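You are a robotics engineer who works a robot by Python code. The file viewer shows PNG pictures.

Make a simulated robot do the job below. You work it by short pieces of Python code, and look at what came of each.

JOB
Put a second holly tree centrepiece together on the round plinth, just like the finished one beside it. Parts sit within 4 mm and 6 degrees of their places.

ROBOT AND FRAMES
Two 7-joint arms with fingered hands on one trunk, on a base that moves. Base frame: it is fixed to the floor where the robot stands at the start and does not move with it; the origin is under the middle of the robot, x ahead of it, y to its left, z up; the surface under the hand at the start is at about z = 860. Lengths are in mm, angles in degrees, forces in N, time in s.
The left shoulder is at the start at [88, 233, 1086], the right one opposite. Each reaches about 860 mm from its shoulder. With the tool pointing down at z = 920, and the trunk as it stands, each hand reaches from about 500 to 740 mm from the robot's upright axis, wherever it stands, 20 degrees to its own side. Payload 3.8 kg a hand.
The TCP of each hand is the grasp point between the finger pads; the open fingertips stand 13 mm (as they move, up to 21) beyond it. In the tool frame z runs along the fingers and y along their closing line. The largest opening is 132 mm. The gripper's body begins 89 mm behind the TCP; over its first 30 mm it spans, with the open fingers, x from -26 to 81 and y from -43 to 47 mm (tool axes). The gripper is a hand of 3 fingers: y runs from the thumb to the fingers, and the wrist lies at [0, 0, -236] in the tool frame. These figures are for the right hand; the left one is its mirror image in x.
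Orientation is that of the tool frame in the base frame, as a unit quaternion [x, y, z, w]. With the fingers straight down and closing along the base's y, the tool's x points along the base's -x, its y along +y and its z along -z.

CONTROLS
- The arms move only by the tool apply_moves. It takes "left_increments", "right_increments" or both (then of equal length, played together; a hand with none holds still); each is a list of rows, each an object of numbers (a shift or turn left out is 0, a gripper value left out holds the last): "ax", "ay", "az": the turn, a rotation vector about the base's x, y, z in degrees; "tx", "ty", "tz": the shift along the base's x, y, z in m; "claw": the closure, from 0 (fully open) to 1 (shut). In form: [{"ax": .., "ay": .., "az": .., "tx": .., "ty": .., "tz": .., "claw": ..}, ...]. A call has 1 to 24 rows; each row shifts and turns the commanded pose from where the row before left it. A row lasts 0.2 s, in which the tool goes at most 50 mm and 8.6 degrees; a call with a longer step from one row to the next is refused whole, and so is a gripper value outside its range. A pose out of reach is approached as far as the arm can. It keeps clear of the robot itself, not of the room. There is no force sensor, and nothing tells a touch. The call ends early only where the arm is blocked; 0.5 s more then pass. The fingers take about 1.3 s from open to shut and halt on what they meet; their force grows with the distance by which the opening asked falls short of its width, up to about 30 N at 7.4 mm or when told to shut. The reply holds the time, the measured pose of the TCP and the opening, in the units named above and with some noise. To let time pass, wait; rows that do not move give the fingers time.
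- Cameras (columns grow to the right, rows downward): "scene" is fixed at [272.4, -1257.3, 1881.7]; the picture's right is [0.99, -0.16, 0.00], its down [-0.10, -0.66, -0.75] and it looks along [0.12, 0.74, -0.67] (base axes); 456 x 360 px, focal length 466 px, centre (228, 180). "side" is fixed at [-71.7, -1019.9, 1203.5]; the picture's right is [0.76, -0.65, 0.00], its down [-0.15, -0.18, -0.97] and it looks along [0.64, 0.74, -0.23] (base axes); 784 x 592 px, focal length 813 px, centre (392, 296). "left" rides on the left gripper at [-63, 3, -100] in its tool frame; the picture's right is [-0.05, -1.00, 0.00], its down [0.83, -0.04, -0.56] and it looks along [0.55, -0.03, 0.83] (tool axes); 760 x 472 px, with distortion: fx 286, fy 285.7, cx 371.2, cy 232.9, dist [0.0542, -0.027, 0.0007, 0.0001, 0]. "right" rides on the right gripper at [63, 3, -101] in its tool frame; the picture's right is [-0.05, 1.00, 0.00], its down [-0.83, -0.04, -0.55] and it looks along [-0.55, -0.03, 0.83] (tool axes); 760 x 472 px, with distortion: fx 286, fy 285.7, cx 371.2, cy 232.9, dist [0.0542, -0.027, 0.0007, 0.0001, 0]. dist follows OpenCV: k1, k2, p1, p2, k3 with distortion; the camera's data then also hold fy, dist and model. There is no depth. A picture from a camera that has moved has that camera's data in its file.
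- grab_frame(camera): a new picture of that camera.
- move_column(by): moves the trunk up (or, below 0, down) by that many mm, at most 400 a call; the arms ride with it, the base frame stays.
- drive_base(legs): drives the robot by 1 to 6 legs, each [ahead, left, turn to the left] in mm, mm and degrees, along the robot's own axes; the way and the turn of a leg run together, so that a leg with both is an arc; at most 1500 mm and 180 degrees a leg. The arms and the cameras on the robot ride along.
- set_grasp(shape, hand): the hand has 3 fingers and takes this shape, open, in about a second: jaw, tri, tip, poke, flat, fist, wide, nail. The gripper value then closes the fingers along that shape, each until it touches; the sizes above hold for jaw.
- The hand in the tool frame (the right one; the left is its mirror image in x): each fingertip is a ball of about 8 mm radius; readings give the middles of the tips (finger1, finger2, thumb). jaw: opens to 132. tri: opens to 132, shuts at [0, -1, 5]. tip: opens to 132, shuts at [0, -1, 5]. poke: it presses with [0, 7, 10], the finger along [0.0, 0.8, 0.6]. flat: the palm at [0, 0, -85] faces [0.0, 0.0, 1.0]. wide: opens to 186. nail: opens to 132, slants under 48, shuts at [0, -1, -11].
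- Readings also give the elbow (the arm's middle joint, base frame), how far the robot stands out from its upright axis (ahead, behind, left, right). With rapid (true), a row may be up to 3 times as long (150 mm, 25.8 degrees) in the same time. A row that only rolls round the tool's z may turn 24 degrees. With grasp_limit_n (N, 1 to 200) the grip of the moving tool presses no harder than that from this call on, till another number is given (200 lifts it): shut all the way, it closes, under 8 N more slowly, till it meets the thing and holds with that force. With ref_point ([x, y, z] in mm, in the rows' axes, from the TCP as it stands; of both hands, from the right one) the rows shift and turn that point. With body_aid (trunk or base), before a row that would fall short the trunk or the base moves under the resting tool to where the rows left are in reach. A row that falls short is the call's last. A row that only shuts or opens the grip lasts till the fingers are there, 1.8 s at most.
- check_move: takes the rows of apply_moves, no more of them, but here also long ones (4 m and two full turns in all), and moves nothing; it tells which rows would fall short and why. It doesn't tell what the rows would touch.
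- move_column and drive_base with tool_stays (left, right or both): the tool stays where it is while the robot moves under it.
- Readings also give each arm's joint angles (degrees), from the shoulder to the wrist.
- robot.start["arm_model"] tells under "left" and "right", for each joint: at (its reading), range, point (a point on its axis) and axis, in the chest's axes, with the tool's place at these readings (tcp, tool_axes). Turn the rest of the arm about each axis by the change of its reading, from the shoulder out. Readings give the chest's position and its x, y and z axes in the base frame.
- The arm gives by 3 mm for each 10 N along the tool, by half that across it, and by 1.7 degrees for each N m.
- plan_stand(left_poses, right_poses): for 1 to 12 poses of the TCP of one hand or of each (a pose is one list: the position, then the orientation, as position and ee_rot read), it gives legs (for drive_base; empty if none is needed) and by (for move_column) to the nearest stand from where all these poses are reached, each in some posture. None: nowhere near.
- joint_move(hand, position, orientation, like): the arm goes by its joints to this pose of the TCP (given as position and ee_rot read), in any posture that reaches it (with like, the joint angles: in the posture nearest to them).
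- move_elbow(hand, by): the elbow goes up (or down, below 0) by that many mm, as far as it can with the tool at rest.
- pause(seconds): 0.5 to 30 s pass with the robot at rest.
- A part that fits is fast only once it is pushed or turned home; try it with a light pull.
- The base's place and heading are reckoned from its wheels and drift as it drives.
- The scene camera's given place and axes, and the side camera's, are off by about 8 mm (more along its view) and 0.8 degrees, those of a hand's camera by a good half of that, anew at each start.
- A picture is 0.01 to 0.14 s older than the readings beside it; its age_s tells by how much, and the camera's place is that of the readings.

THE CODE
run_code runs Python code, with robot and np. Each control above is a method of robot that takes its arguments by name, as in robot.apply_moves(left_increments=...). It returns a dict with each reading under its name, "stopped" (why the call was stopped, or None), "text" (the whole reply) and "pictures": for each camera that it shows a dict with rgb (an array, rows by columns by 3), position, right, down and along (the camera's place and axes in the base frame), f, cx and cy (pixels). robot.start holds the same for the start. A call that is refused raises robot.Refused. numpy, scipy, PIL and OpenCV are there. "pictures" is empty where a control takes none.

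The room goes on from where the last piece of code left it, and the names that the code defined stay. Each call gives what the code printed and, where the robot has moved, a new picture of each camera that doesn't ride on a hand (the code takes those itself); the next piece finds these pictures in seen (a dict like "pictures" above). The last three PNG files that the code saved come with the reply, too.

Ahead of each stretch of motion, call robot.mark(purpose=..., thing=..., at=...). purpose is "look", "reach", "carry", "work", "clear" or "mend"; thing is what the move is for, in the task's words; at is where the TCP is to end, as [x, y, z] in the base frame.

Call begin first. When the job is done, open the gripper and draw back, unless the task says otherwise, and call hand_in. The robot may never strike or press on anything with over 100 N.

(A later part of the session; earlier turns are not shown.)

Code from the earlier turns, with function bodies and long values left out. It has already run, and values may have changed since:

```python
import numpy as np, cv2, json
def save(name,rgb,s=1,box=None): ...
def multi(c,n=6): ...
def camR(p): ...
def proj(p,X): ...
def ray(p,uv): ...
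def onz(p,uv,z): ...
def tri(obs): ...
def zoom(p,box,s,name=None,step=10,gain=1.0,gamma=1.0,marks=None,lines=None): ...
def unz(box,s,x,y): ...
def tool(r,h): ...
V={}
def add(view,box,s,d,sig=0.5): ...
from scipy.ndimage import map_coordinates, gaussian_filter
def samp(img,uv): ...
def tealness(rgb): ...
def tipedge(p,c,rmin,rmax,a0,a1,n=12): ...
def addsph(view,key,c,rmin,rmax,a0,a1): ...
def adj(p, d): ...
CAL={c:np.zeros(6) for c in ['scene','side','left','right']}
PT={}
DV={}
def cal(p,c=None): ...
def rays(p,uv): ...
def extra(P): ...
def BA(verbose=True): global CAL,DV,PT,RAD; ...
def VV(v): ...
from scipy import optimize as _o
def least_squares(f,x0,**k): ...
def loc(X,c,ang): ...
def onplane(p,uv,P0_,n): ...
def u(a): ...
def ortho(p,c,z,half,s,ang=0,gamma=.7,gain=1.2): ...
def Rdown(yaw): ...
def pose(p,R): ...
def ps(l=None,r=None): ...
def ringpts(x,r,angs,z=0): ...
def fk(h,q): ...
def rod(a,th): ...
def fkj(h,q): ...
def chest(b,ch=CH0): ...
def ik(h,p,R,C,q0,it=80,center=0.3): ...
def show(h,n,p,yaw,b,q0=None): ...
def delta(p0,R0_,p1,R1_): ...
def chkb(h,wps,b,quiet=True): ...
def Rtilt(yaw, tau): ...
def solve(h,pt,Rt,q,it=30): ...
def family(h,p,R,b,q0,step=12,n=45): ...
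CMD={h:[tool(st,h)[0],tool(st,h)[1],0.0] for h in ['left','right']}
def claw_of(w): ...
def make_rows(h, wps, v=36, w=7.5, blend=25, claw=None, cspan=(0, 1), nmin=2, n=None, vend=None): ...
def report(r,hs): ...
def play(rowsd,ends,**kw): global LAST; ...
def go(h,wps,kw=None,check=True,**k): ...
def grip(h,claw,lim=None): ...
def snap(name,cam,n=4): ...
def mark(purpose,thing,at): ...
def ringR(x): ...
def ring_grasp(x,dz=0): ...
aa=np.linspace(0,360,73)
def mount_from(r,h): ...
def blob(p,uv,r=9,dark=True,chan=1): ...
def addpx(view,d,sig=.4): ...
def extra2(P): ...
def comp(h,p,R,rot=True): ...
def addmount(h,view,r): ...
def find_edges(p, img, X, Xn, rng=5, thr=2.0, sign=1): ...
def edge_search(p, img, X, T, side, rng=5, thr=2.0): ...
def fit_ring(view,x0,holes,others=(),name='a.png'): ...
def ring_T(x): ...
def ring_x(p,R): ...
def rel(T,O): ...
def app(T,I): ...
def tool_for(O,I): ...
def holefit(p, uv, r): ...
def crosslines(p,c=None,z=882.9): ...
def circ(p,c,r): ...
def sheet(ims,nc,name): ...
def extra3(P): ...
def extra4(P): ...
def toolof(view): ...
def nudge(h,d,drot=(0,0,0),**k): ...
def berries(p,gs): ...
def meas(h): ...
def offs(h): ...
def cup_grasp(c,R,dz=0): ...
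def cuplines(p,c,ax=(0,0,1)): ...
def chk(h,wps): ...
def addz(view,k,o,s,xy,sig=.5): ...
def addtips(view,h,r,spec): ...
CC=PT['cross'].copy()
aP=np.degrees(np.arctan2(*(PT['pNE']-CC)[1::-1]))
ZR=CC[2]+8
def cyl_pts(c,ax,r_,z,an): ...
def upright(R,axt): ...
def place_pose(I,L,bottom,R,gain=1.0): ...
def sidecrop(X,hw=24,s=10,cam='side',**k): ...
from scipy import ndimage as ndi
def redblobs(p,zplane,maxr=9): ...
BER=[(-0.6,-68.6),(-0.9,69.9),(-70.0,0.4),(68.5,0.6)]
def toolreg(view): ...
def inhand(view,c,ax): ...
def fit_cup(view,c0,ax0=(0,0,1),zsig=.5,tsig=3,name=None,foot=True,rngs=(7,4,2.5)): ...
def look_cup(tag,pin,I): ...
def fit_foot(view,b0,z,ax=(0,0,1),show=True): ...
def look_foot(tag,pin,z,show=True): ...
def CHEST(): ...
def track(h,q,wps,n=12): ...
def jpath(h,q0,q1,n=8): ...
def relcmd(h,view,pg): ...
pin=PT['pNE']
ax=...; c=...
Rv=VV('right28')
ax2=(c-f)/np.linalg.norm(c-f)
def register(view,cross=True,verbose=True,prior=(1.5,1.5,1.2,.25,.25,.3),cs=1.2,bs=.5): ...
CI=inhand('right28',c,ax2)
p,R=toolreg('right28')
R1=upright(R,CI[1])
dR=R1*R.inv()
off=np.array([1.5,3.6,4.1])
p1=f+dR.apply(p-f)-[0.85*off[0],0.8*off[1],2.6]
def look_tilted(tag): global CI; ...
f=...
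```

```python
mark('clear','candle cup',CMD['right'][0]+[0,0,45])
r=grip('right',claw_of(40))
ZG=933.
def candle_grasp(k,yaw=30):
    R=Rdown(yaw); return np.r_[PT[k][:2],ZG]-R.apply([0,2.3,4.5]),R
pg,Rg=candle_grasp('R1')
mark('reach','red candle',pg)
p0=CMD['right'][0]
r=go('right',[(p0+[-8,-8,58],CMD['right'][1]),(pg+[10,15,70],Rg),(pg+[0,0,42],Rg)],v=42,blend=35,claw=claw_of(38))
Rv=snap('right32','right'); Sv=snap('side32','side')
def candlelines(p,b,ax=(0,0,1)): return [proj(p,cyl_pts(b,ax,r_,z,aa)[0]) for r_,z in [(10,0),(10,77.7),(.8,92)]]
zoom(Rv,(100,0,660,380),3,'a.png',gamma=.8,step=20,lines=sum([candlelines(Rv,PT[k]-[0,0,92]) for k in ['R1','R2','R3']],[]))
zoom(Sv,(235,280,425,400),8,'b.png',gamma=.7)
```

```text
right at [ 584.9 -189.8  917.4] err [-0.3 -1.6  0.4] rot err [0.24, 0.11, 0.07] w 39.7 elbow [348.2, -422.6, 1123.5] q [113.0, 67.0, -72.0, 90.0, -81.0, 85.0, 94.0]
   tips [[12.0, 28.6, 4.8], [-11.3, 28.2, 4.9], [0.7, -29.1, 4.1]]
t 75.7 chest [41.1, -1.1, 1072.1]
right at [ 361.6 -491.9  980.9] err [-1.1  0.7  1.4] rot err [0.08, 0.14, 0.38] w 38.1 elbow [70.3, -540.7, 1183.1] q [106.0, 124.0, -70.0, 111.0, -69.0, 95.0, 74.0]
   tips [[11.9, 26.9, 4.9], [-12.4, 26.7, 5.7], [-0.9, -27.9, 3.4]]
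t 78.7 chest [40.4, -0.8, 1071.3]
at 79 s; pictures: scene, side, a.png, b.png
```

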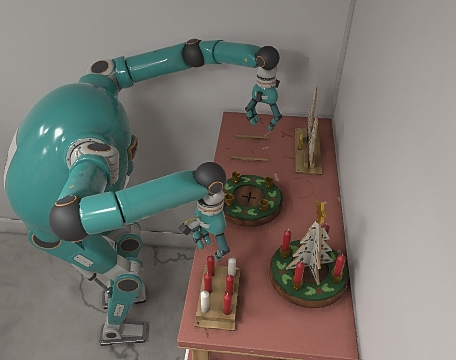

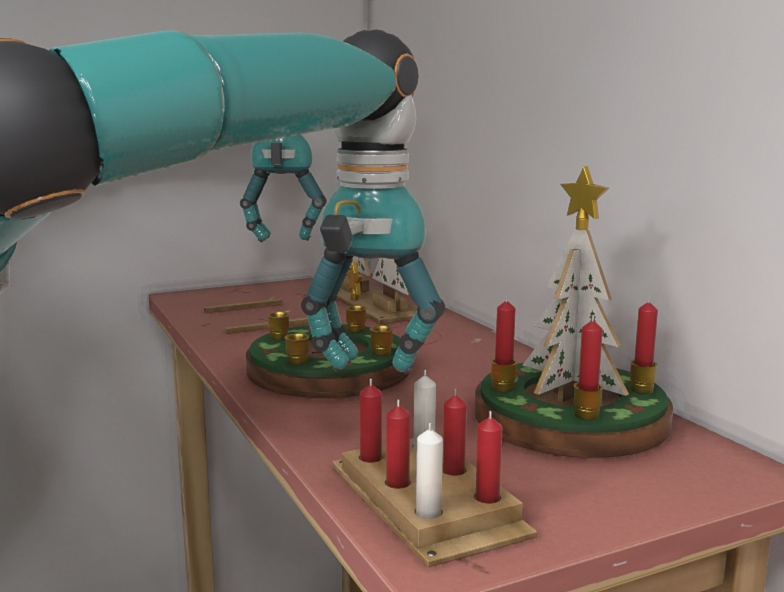

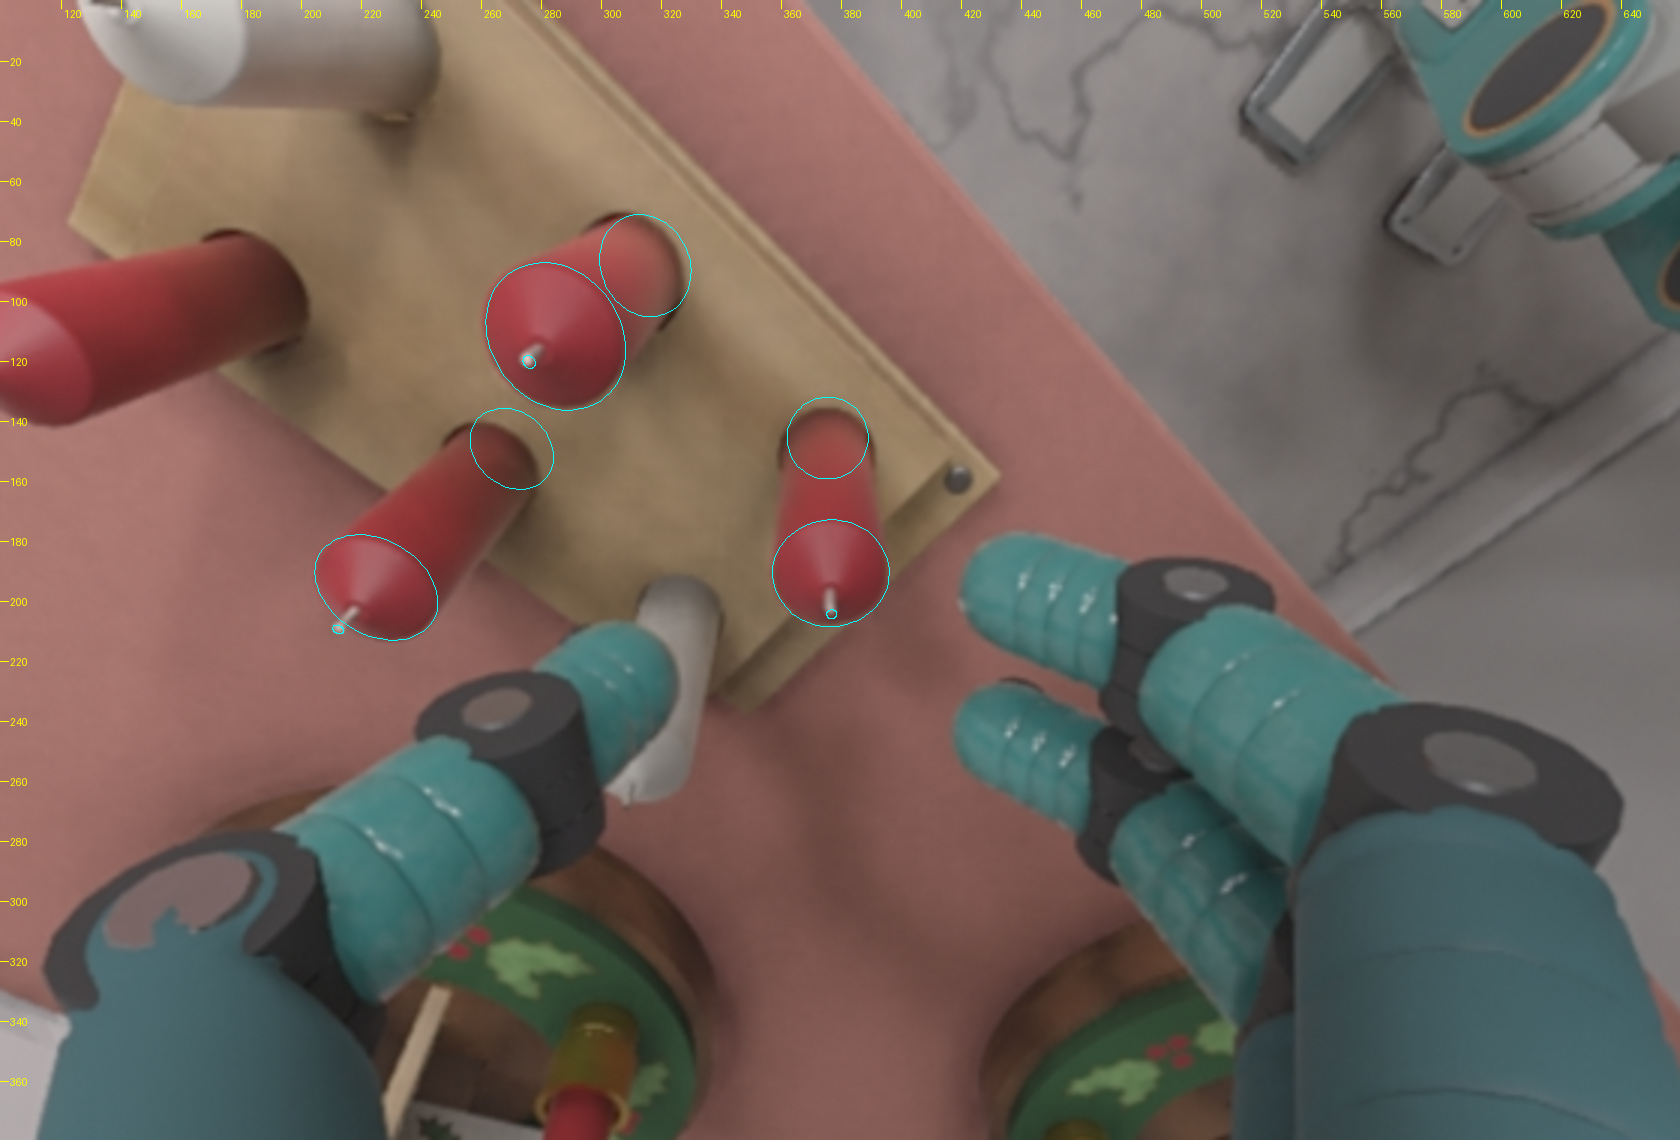

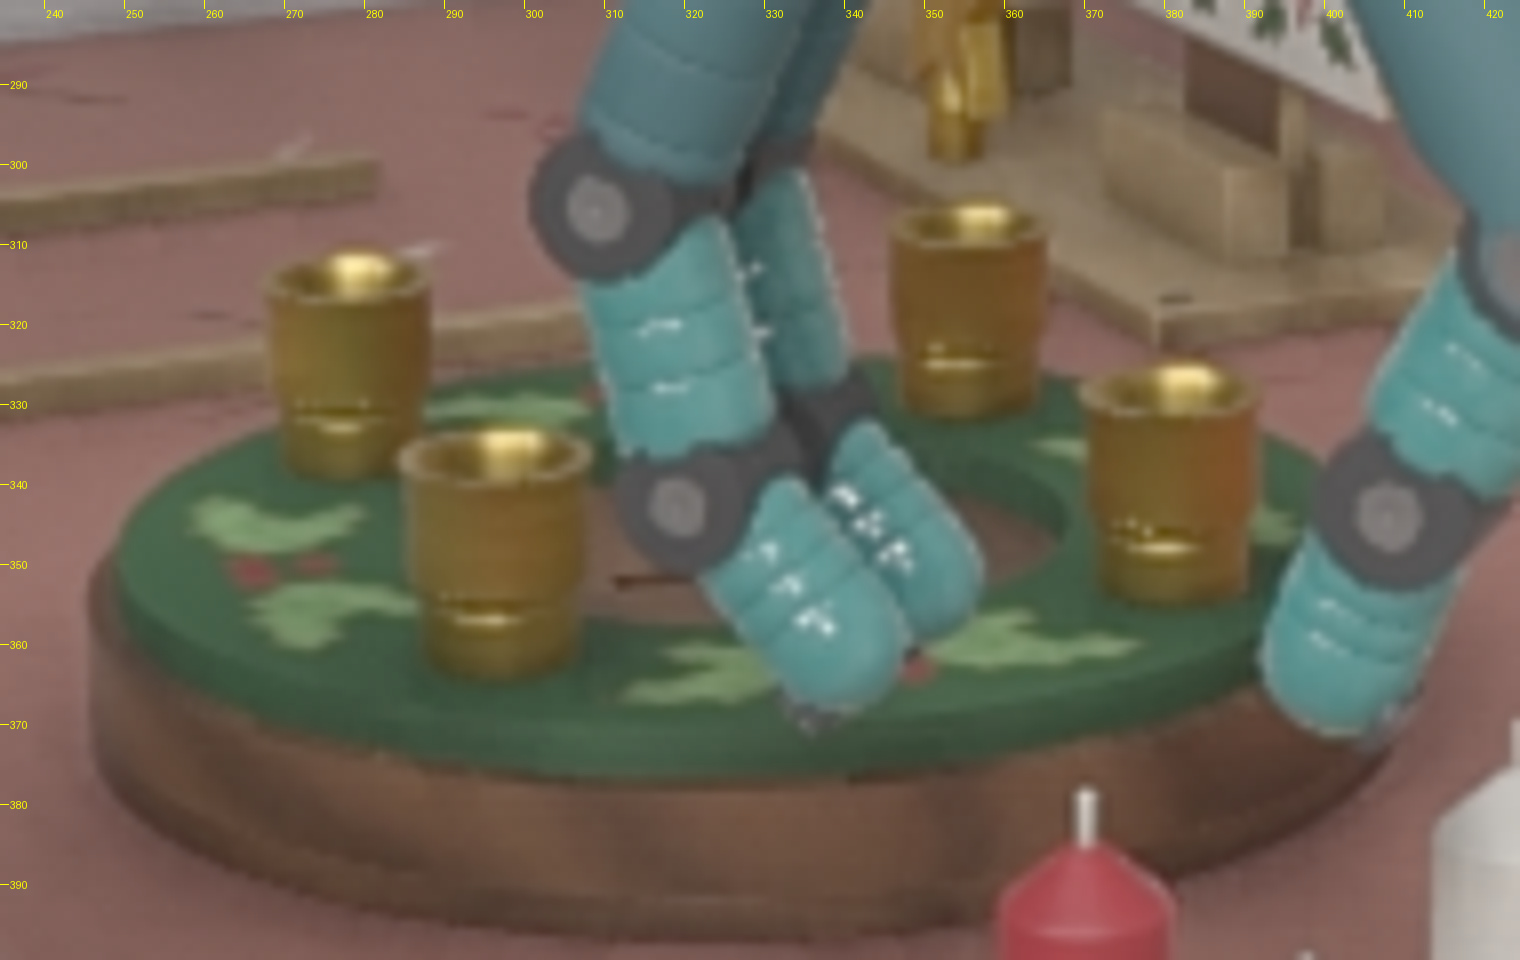

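```python
r=go('right',[(pg,Rg)],v=22)
e=meas('right')[0]-pg; print('err',e)
assert np.linalg.norm(e)<4
r=grip('right',1.0,lim=15)
Rv=snap('right33','right'); p,R=toolof('right33')
KI=inhand('right33',PT['R1']-[0,0,92],np.array([0,0,1.])); print(KI)
zoom(Rv,(290,120,470,320),5,'a.png',gamma=.8,step=20,lines=candlelines(Rv,PT['R1']-[0,0,92]))
ZRIM=ZR+31.5
def cup_target(k): return np.r_[PT[k][:2],ZRIM]
ph,Rh=place_pose(KI,0,cup_target('pNE')+[0,0,6],Rg,0)
print(ph); p0=CMD['right'][0]
chk('right',[(p0+[0,0,70],Rg),(ph+[-20,-25,14],Rh),(ph,Rh),(ph-[0,0,26],Rh)])
```

```text
right at [ 363.3 -491.9  938. ] err [0.6 0.7 0.5] rot err [-0.06, 0.22, 0.38] w 38.1 elbow [68.8, -544.3, 1179.2] q [107.0, 124.0, -79.0, 114.0, -72.0, 87.0, 75.0]
   tips [[11.9, 26.9, 4.9], [-12.4, 26.7, 5.7], [-0.9, -27.9, 3.4]]
t 79.8 chest [41.6, -0.8, 1075.0]
err [0.7 0.9 0.4]
right at [ 363.1 -492.   938.4] err [0.4 0.6 0.9] rot err [0.11, 0.03, 0.27] w 12.6 elbow [68.8, -544.3, 1179.2] q [107.0, 124.0, -79.0, 114.0, -72.0, 87.0, 75.0]
   tips [[11.6, 13.6, 4.4], [-12.1, 11.6, 5.1], [0.1, -14.5, 2.4]]
t 81.3 chest [41.6, -0.9, 1074.9]
(array([ 1. ,  1.7, 73.9]), array([-0.,  0., -1.]))
[ 587.3 -186.  1002.6]
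right every row is in reach
at 81 s; pictures: scene, side, a.png
```

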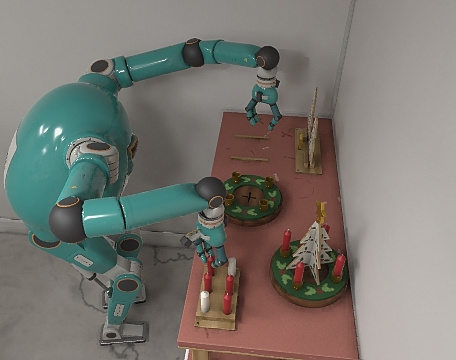

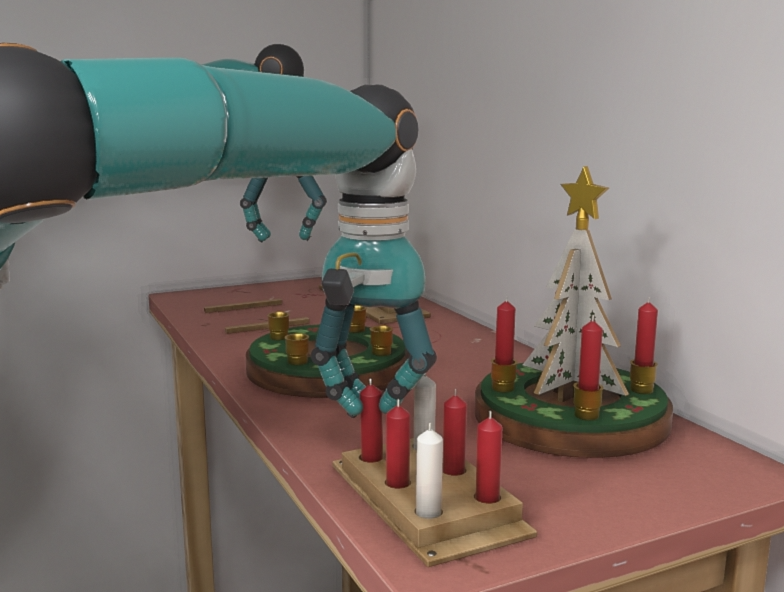

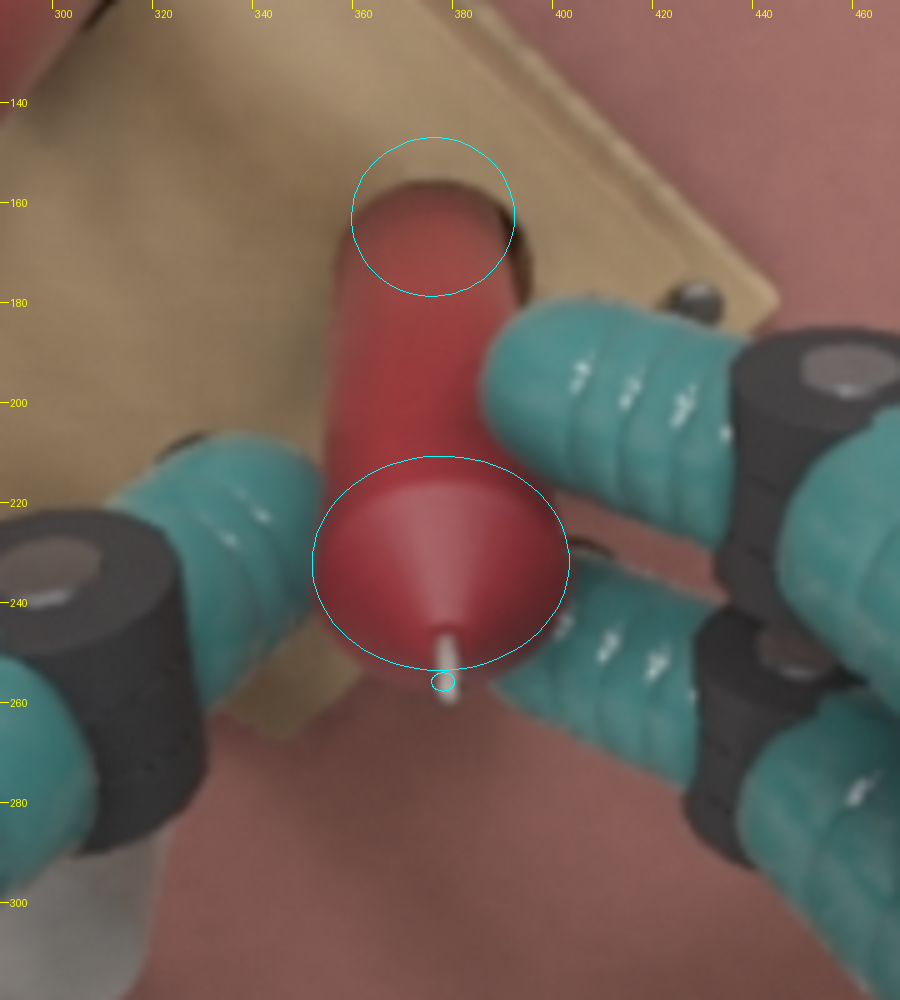

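```python
KI=(np.array([0.3,1.9,73.9]),np.array([0,0,-1.]))
tk='pNE'
ph,Rh=place_pose(KI,0,cup_target(tk)+[0,0,8],Rg,0)
mark('carry','red candle',ph-[0,0,28])
r=go('right',[(p0+[0,0,78],Rg),(ph+[-20,-25,14],Rh),(ph,Rh)],v=38,blend=38)
def fit_candle(view,I):
    p=VV(view); tp,R=toolreg(view); rgb=p['rgb']; Rd=(rgb[...,0]-rgb[...,1]); Rn=100*Rd/(rgb.sum(2)+10)
    g0=tp+R.apply([-0.2,2.0,4.5]); b0=tp+R.apply(I[0]); Ln=np.linalg.norm(g0-b0)
    x=np.r_[g0[:2],b0[:2]]
    def geo(x):
        g=np.r_[x[:2],g0[2]]; b=np.r_[x[2:],b0[2]]; ax=(g-b)/np.linalg.norm(g-b); return b,ax
    def curves(x):
        b,ax=geo(x); tc=p['position']-b; tc-=ax*(tc@ax); D=np.linalg.norm(tc); tc/=D; sd=np.cross(ax,tc); cs=10/D; sn=np.sqrt(1-cs*cs)
        Xs=[];Ts=[];Ss=[]
        for s in (1,-1):
            for z in np.arange(3,40,3.): n=cs*tc+s*sn*sd; Xs.append(b+z*ax+10*n); Ts.append(ax); Ss.append(n)
        for a in np.radians(np.arange(-60,61,8.)):
            n=np.cos(a)*tc+np.sin(a)*sd; Xs.append(b+10*n); Ts.append(np.cross(ax,n)); Ss.append(n)
        for a in np.radians(list(np.arange(-170,-139,8.))+list(np.arange(140,171,8.))):
            n=np.cos(a)*tc+np.sin(a)*sd; Xs.append(b+77.7*ax+10*n); Ts.append(np.cross(ax,n)); Ss.append(n)
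        return map(np.array,(Xs,Ts,Ss))
    for rng in (7,4,2.5):
        X,T,S_=curves(x); e,n,ok,_=edge_search(p,Rn,X,T,S_,rng,1.2); o=samp(rgb,e+3*n); ok&=~((o[:,2]>o[:,0]+8)&(o[:,1]>o[:,0]+8))
        def f(y):
            X,_,_=curves(y); return np.r_[((proj(p,X[ok])-e[ok])*n[ok]).sum(1)/.6,(y[:2]-g0[:2])/.5]
        s=_o.least_squares(f,x,loss='soft_l1'); x=s.x
    b,ax=geo(x); print('candle bottom',b,'tilt',np.degrees(ax[:2]),'n',ok.sum(),'rms',np.sqrt((s.fun**2).mean()).round(2))
    return b,ax,e[ok]
def look_candle(tag,tk,I):
    v='right'+tag; snap(v,'right'); register(v); Rv=VV(v); Sv=snap('side'+tag,'side')
    b,ax,e=fit_candle(v,I); t=cup_target(tk); print('bottom - rim',(b-t).round(2).tolist())
    def L(p): return candlelines(p,b,ax)+[circ(p,t,14.5)]
    i=proj(Sv,t+[0,0,25])[0].astype(int)
    sheet([zoom(Rv,(325,120,430,275),6,gamma=.7,step=20,lines=L(Rv),marks=e),zoom(Sv,(i[0]-35,i[1]-55,i[0]+35,i[1]+48),9,gamma=.7,lines=L(Sv))],2,'a.png')
    return b,ax
if r: b,ax=look_candle('34',tk,KI)
```

```text
right at [ 586.  -185.2 1004.7] err [-0.8  1.3  0.1] rot err [-0.03, 0.11, 0.27] w 11.7 elbow [368.3, -371.7, 1161.0] q [121.0, 58.0, -68.0, 76.0, -80.0, 105.0, 106.0]
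   tips [[11.6, 13.6, 4.4], [-12.1, 11.6, 5.1], [0.2, -13.3, 4.0]]
t 84.6 chest [41.0, 0.9, 1074.9]
register right34 [0.79, 0.8, 0.37, 0.08, -0.03, -0.17] berries 2 edges 41 rms 0.46
candle bottom [ 586.9 -183.8  931.8] tilt [-2.8  2.9] n 43 rms 1.64
bottom - rim [1.35, 1.24, 9.13]
at 85 s; pictures: scene, side, a.png
```

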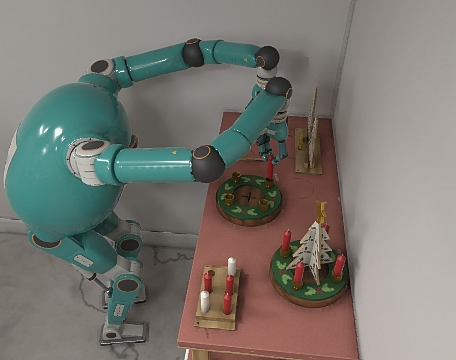

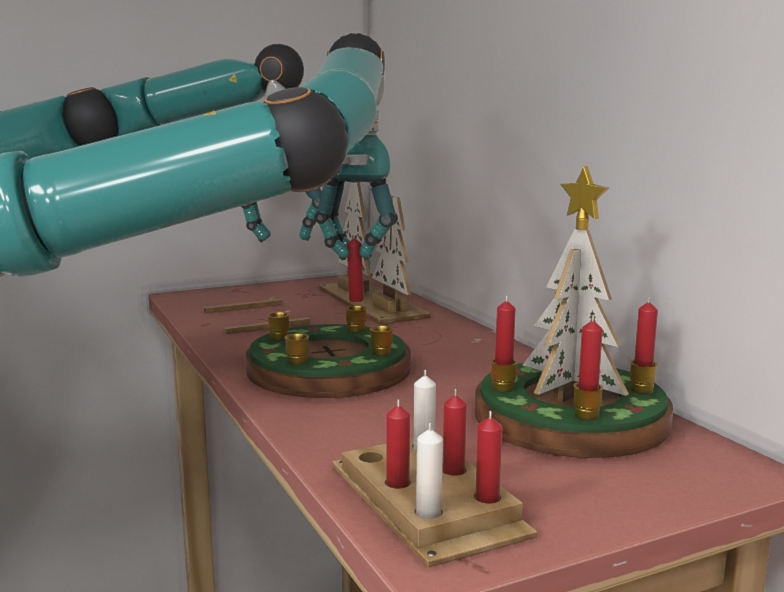

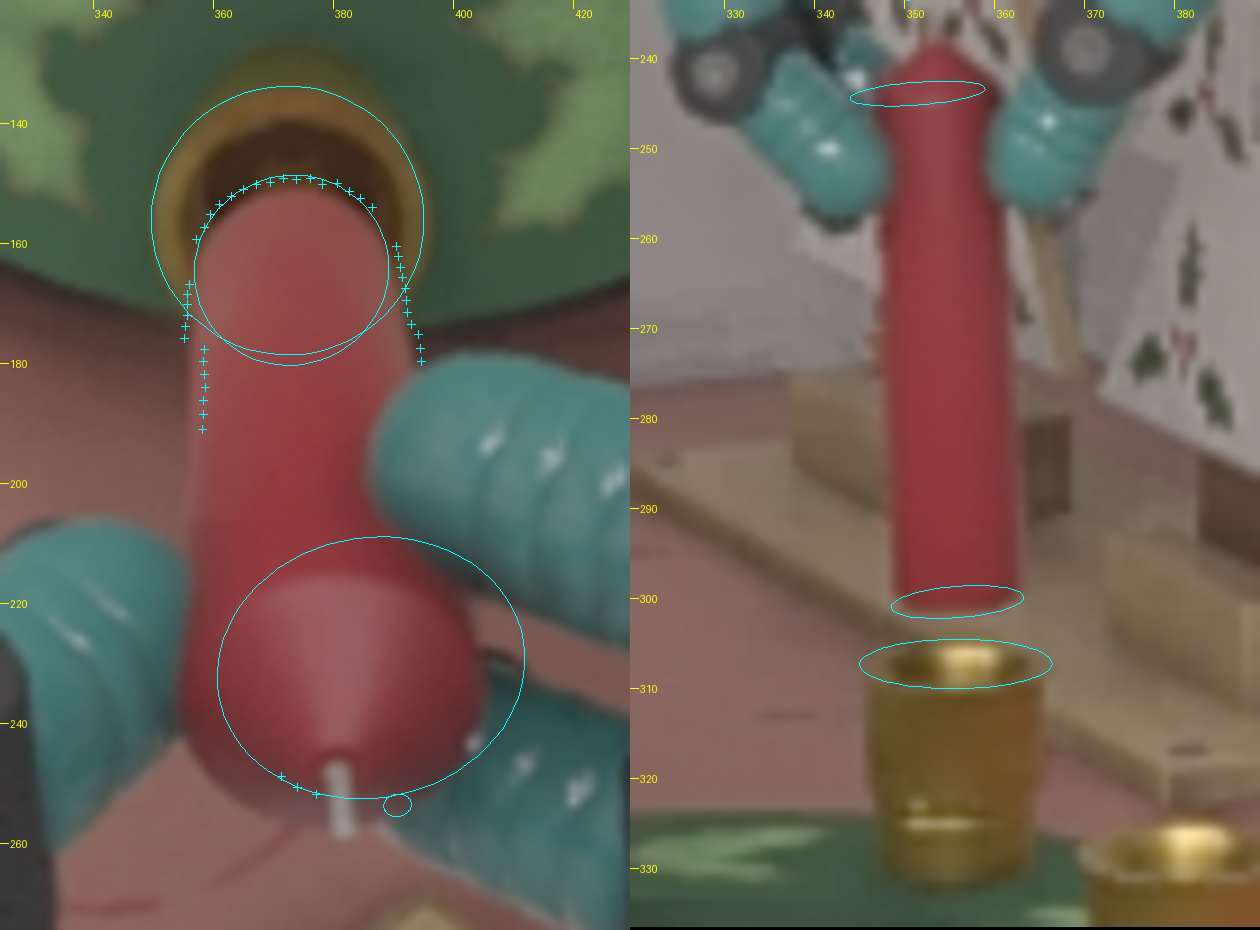

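```python
def arcfit(p,img,c0,r_,sgn,cosmin,rngs=(6,3),thr=2):
    x=np.array(c0[:2],float); z=c0[2]; an=np.arange(0,360,4.)
    for rng in rngs:
        X,C,T=cyl_pts(np.r_[x,z],(0,0,1),r_,0,an); tc=p['position']-np.r_[x,z]; tc[2]=0; tc/=np.linalg.norm(tc)
        e,n,ok,_=edge_search(p,img,X,T,sgn*C,rng,thr); ok&=C@tc>cosmin
        s=_o.least_squares(lambda y:((proj(p,cyl_pts(np.r_[y,z],(0,0,1),r_,0,an[ok])[0])-e[ok])*n[ok]).sum(1),x,loss='soft_l1',f_scale=.4); x=s.x
    return np.r_[x,z],e[ok]
def wick(p,guess,r=16):
    rgb=p['rgb']; W=rgb.min(2)-0.6*(rgb.max(2)-rgb.min(2)); g=np.round(guess).astype(int)
    sub=gaussian_filter(W,.7)[g[1]-r:g[1]+r,g[0]-10:g[0]+10]; m=sub>(np.median(sub)+sub.max())/2
    lab,n=ndi.label(m); m=lab==lab[np.unravel_index(sub.argmax(),sub.shape)]; ys,xs=np.nonzero(m)
    return np.array([xs.mean()+g[0]-10,ys.mean()+g[1]-r])
def look_candle(tag,tk,I,new=True):
    v='right'+tag
    if new: snap(v,'right'); snap('side'+tag,'side')
    register(v); p=VV(v); Sv=VV('side'+tag); tp,R=toolreg(v); rgb=p['rgb']; t=cup_target(tk)
    cm_,e1=arcfit(p,rgb.mean(2),t,11.95,-1,0.3,(4,2.5))
    b0=tp+R.apply(I[0]); b,e2=arcfit(p,rgb[...,0]+rgb[...,2]-0.5*rgb[...,1],b0,10,1,0.55,(6,3))
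    w0=tp+R.apply([-0.3,2.2,I[0][2]-89]); wuv=wick(p,proj(p,w0)[0]); w=onz(p,wuv,b[2]+89); ax=(w-b)/np.linalg.norm(w-b)
    print('cup mouth - pin',cm_-t,'candle bottom - mouth',(b-cm_).round(2).tolist(),'tilt',np.degrees(ax[:2]))
    def L(q): return candlelines(q,b,ax)+[circ(q,cm_,14.5)]
    i=proj(Sv,t+[0,0,25])[0].astype(int)
    sheet([zoom(p,(325,120,430,275),6,gamma=.7,step=20,lines=L(p),marks=np.vstack([e1,e2,[wuv]])),zoom(Sv,(i[0]-35,i[1]-55,i[0]+35,i[1]+48),9,gamma=.7,lines=L(Sv))],2,'a.png')
    return b,ax,cm_,(tp,R)
b,ax,cm_,T=look_candle('34',tk,KI,False)
```

```text
register right34 [0.79, 0.8, 0.37, 0.08, -0.03, -0.17] berries 2 edges 41 rms 0.46
cup mouth - pin [0.4 0.7 0. ] candle bottom - mouth [2.06, 1.41, 9.13] tilt [-1.3  1.3]
at 85 s; pictures: a.png
```

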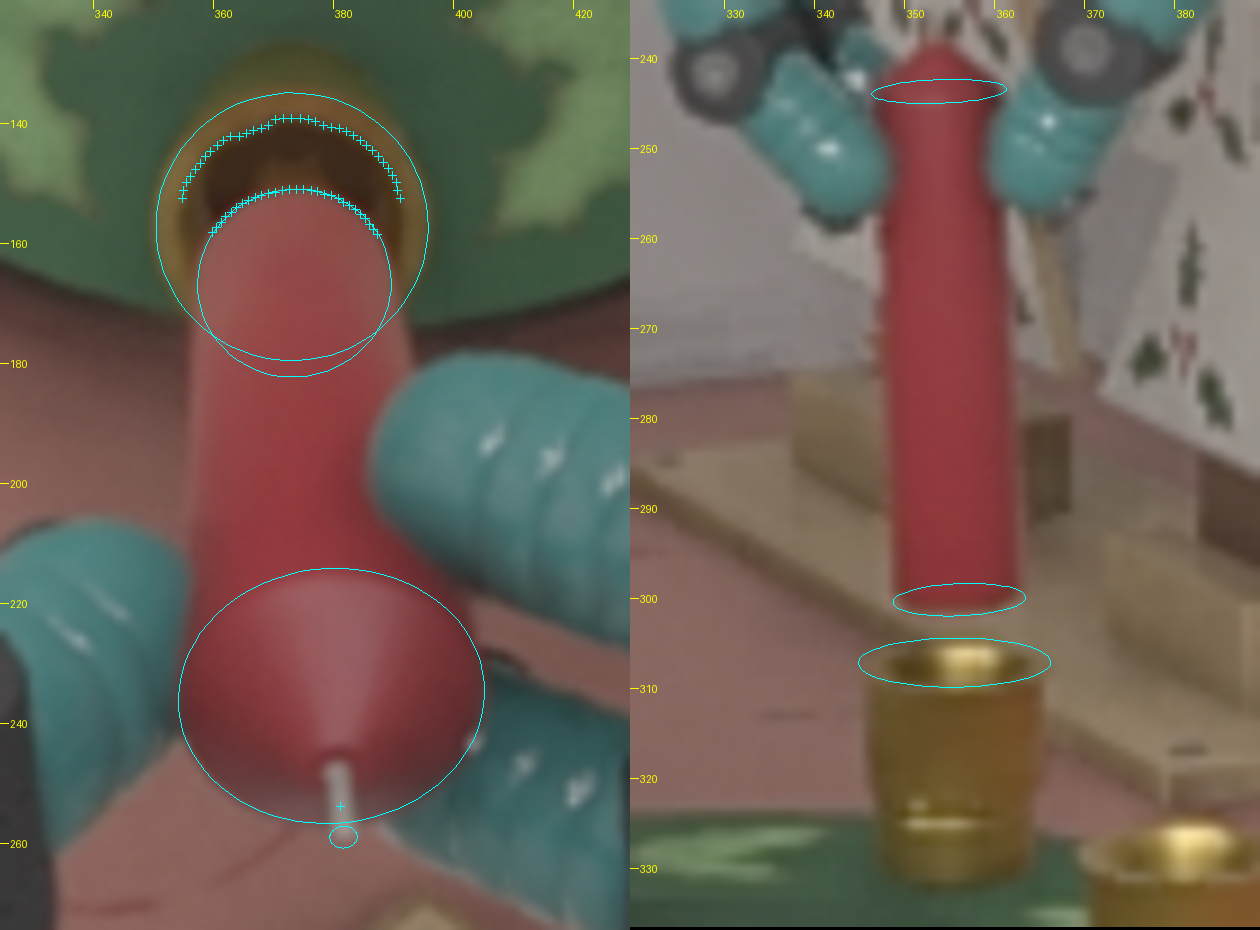

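```python
ZCB=PT['m1'][2]-92; print('seat z',ZCB)
def insert_candle(b,ax,cm_,T,gain=.9):
    tp,R=T; R1=upright(R,R.inv().apply(ax)); dR=R1*R.inv()
    b1=np.r_[b[:2]-gain*(b-cm_)[:2],ZRIM+2.5]; p1=b1+dR.apply(tp-b)
    c1=CMD['right'][0]+(p1-tp); Rc=dR*CMD['right'][1]
    r=go('right',[(c1,Rc),(c1-[0,0,b1[2]-ZCB+1.0],Rc)],v=6,w=1.5,blend=2,check=False)
    return r
def check_candle(tag,tk):
    Sv=snap('side'+tag,'side'); v='right'+tag; snap(v,'right'); register(v); p=VV(v); t=np.r_[PT[tk][:2],ZCB]
    i=proj(Sv,t+[0,0,40])[0].astype(int); print('tool z',toolreg(v)[0][2],'expected',ZCB+KI[0][2])
    sheet([zoom(p,(325,120,430,275),6,gamma=.7,step=20,lines=candlelines(p,t)),zoom(Sv,(i[0]-35,i[1]-55,i[0]+35,i[1]+48),9,gamma=.7,lines=candlelines(Sv,t))],2,'b.png')
    return toolreg(v)[0][2]-(ZCB+KI[0][2])
r=insert_candle(b,ax,cm_,T)
dz=check_candle('35',tk)
```

```text
seat z 903.5486553774443
right at [ 586.9 -188.5  976.2] err [0.2 1.  0.9] rot err [0.05, -0.26, 0.27] w 11.7 elbow [367.9, -378.3, 1145.4] q [118.0, 59.0, -68.0, 77.0, -80.0, 102.0, 106.0]
   tips [[11.6, 13.6, 4.4], [-12.1, 11.6, 5.1], [-0.5, -12.7, 2.9]]
t 86.2 chest [40.8, 1.0, 1074.9]
register right35 [0.04, 1.41, 0.72, 0.1, 0.04, -0.09] berries 2 edges 41 rms 0.55
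tool z 976.938226617705 expected 977.4486553774443
at 86 s; pictures: scene, side, b.png
```

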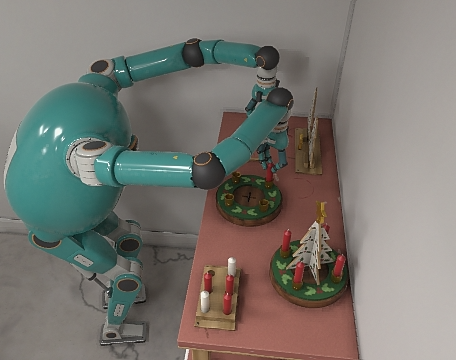

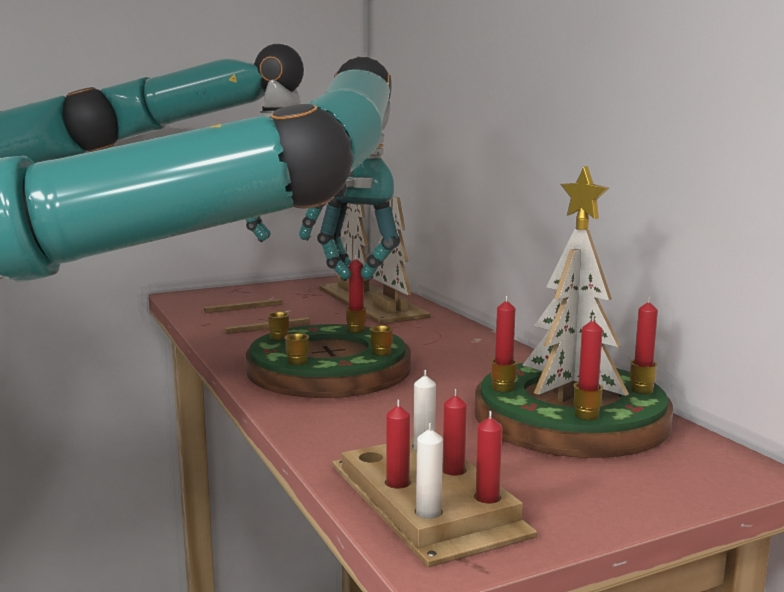

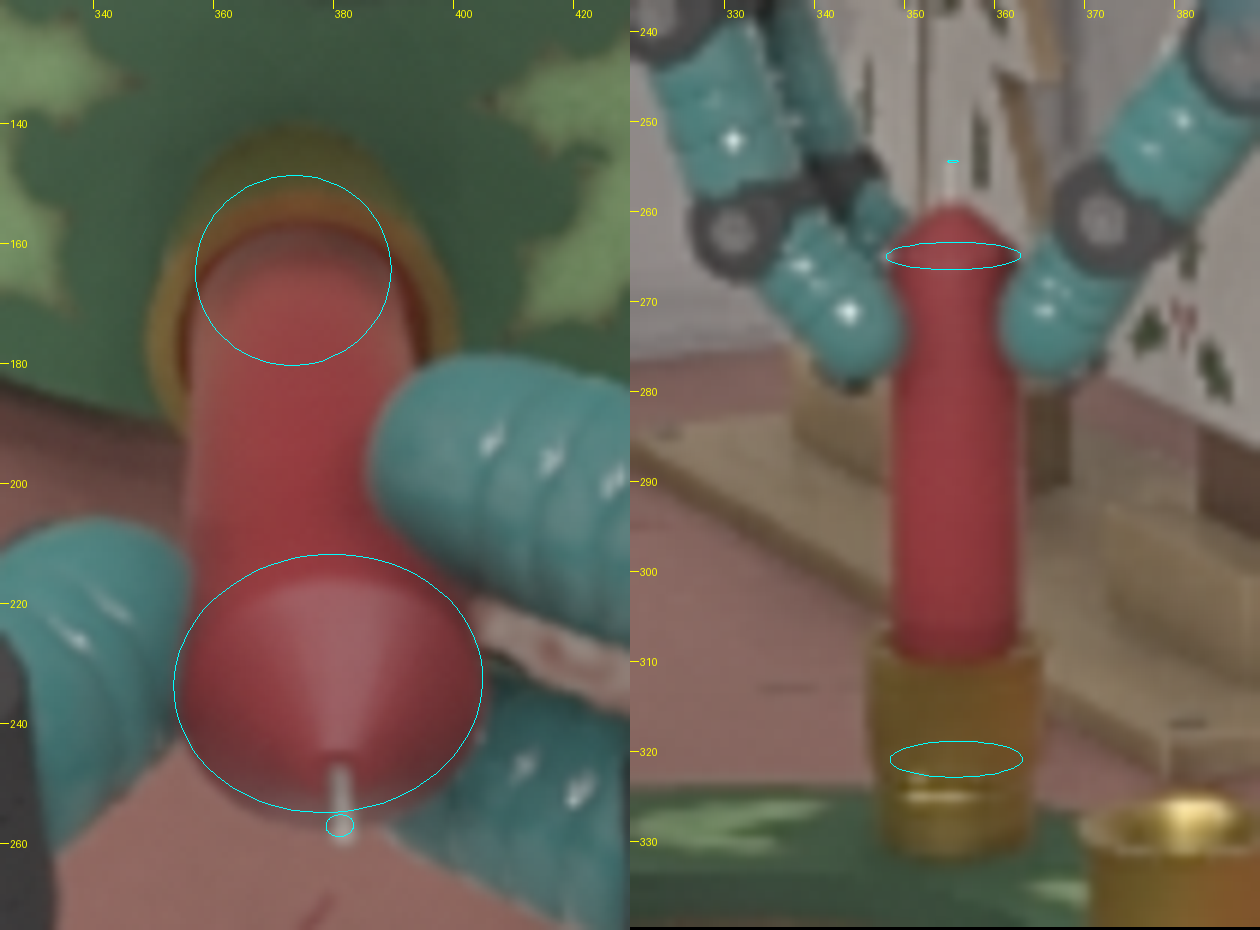

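```python
def release_and_pick(k,tag,via=[]):
    p0=CMD['right'][0]
    mark('clear','red candle',p0+[0,0,45])
    r=grip('right',claw_of(38))
    pg,Rg=candle_grasp(k)
    mark('reach','red candle',pg)
    r=go('right',[(p0+[0,0,56],CMD['right'][1])]+via+[(pg+[0,0,78],Rg),(pg,Rg)],v=40,blend=28)
    if not r: return None
    e=meas('right')[0]-pg; print('err',e)
    if np.linalg.norm(e)>4: return None
    r=grip('right',1.0,lim=15)
    Rv=snap('right'+tag,'right'); zoom(Rv,(290,120,470,320),3,'b.png',gamma=.8,step=20,lines=candlelines(Rv,PT[k]-[0,0,92]))
    return r
def carry_candle(tk,via=[],lift=78):
    Rg=Rdown(30); p0=CMD['right'][0]
    ph,Rh=place_pose(KI,0,cup_target(tk)+[0,0,8],Rg,0)
    mark('carry','red candle',ph-[0,0,28])
    last=via[-1][0] if via else p0; d=np.r_[(ph-last)[:2],0]; d/=np.linalg.norm(d)
    return go('right',[(p0+[0,0,lift],Rg)]+via+[(ph-30*d+[0,0,14],Rh),(ph,Rh)],v=38,blend=36)
KI=(np.array([0.0,1.5,73.4]),np.array([0,0,-1.]))
r=release_and_pick('R2','36')
if r and 8<r['right_grip_width']<17:
    tk='pNW'; r=carry_candle(tk,lift=84)
    if r: b,ax,cm_,T=look_candle('37',tk,KI)
```

```text
right at [ 585.7 -188.7  975.2] err [-1.   0.8 -0.1] rot err [-0.09, -0.18, 0.27] w 38.0 elbow [369.4, -381.7, 1144.2] q [118.0, 59.0, -68.0, 77.0, -80.0, 102.0, 106.0]
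   tips [[10.4, 26.5, 6.0], [-12.1, 27.4, 4.7], [0.6, -28.6, 3.9]]
t 87.3 chest [41.1, 1.0, 1074.8]
right at [ 349.4 -546.3  938.2] err [ 0.8 -0.4  0.7] rot err [-0.03, 0.11, -0.09] w 38.0 elbow [51.2, -541.4, 1181.4] q [107.0, 127.0, -83.0, 107.0, -72.0, 87.0, 65.0]
   tips [[10.4, 26.5, 6.0], [-12.1, 27.4, 4.7], [0.6, -28.6, 3.9]]
t 90.9 chest [41.1, 0.9, 1074.7]
err [ 0.2  2.4 -0.1]
right at [ 349.2 -544.8  938.5] err [0.6 1.1 1. ] rot err [-0.14, 0.08, -0.2] w 13.3 elbow [51.2, -541.4, 1181.4] q [107.0, 127.0, -83.0, 107.0, -72.0, 87.0, 65.0]
   tips [[11.6, 13.8, 4.6], [-11.8, 12.8, 5.2], [0.1, -18.4, 4.6]]
t 92.4 chest [41.1, 1.0, 1074.7]
right at [ 487.2 -146.1 1004.9] err [-0.2  1.4  0.8] rot err [-0.14, 0.08, -0.2] w 12.0 elbow [347.4, -405.0, 1174.3] q [123.0, 65.0, -68.0, 102.0, -72.0, 101.0, 127.0]
   tips [[11.5, 12.3, 4.9], [-11.8, 12.8, 5.2], [0.1, -13.8, 2.6]]
t 96.1 chest [41.1, -0.2, 1073.4]
register right37 [0.28, 1.82, -0.46, 0.21, -0.01, -0.12] berries 4 edges 76 rms 0.43
cup mouth - pin [0.1 0.1 0. ] candle bottom - mouth [2.26, 0.88, 7.96] tilt [-0.9  1.7]
at 96 s; pictures: scene, side, b.png, a.png
```

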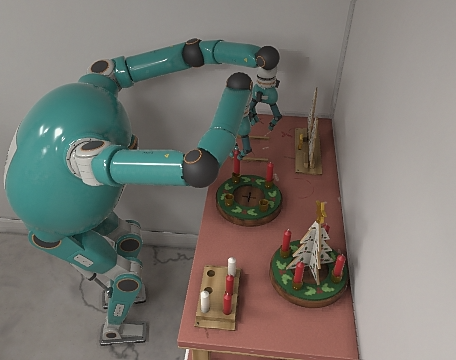

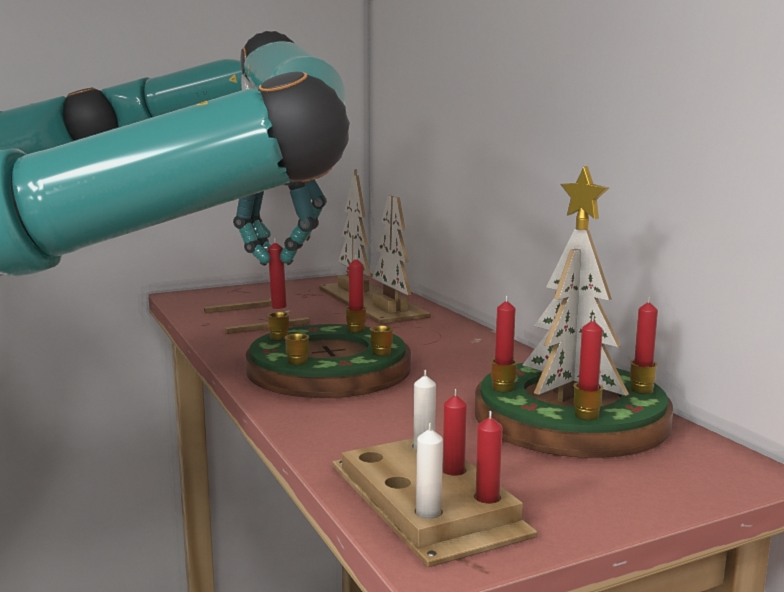

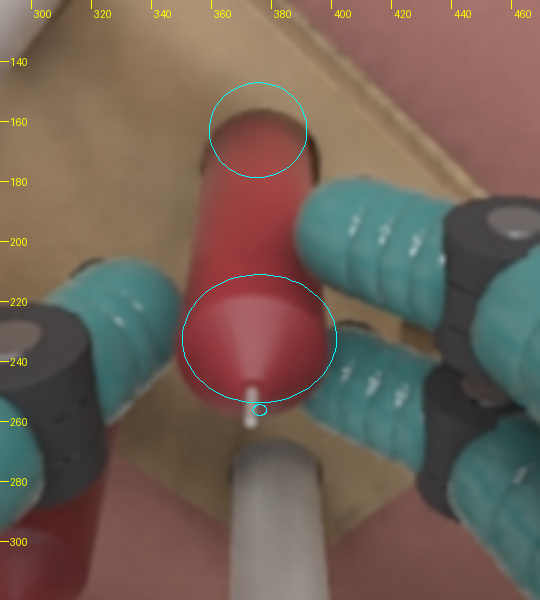

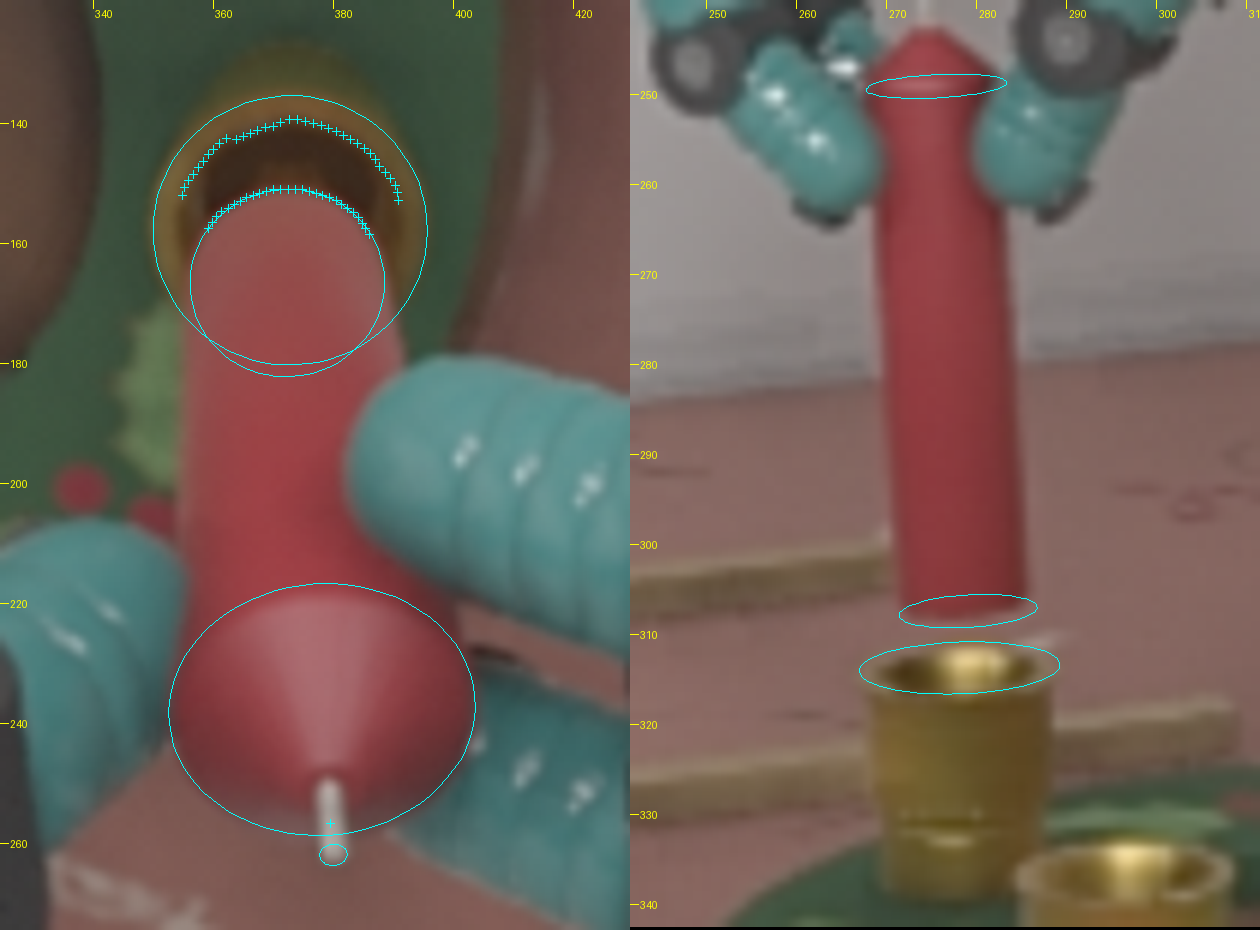

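```python
r=insert_candle(b+[-0.6,0.2,0.8],ax,cm_,T)
dz=check_candle('38',tk)
```

```text
right at [ 487.7 -149.6  976.3] err [0.7 1.1 1.2] rot err [-0.12, -0.22, -0.1] w 12.9 elbow [348.9, -414.0, 1157.0] q [120.0, 66.0, -68.0, 104.0, -73.0, 98.0, 127.0]
   tips [[12.0, 11.3, 3.9], [-12.2, 12.4, 4.3], [0.1, -13.8, 2.6]]
t 97.7 chest [40.9, -0.2, 1073.5]
register right38 [0.63, 1.1, -0.28, 0.02, -0.05, -0.2] berries 3 edges 76 rms 0.42
tool z 974.7903202256825 expected 976.9486553774443
at 98 s; pictures: scene, side, b.png
```

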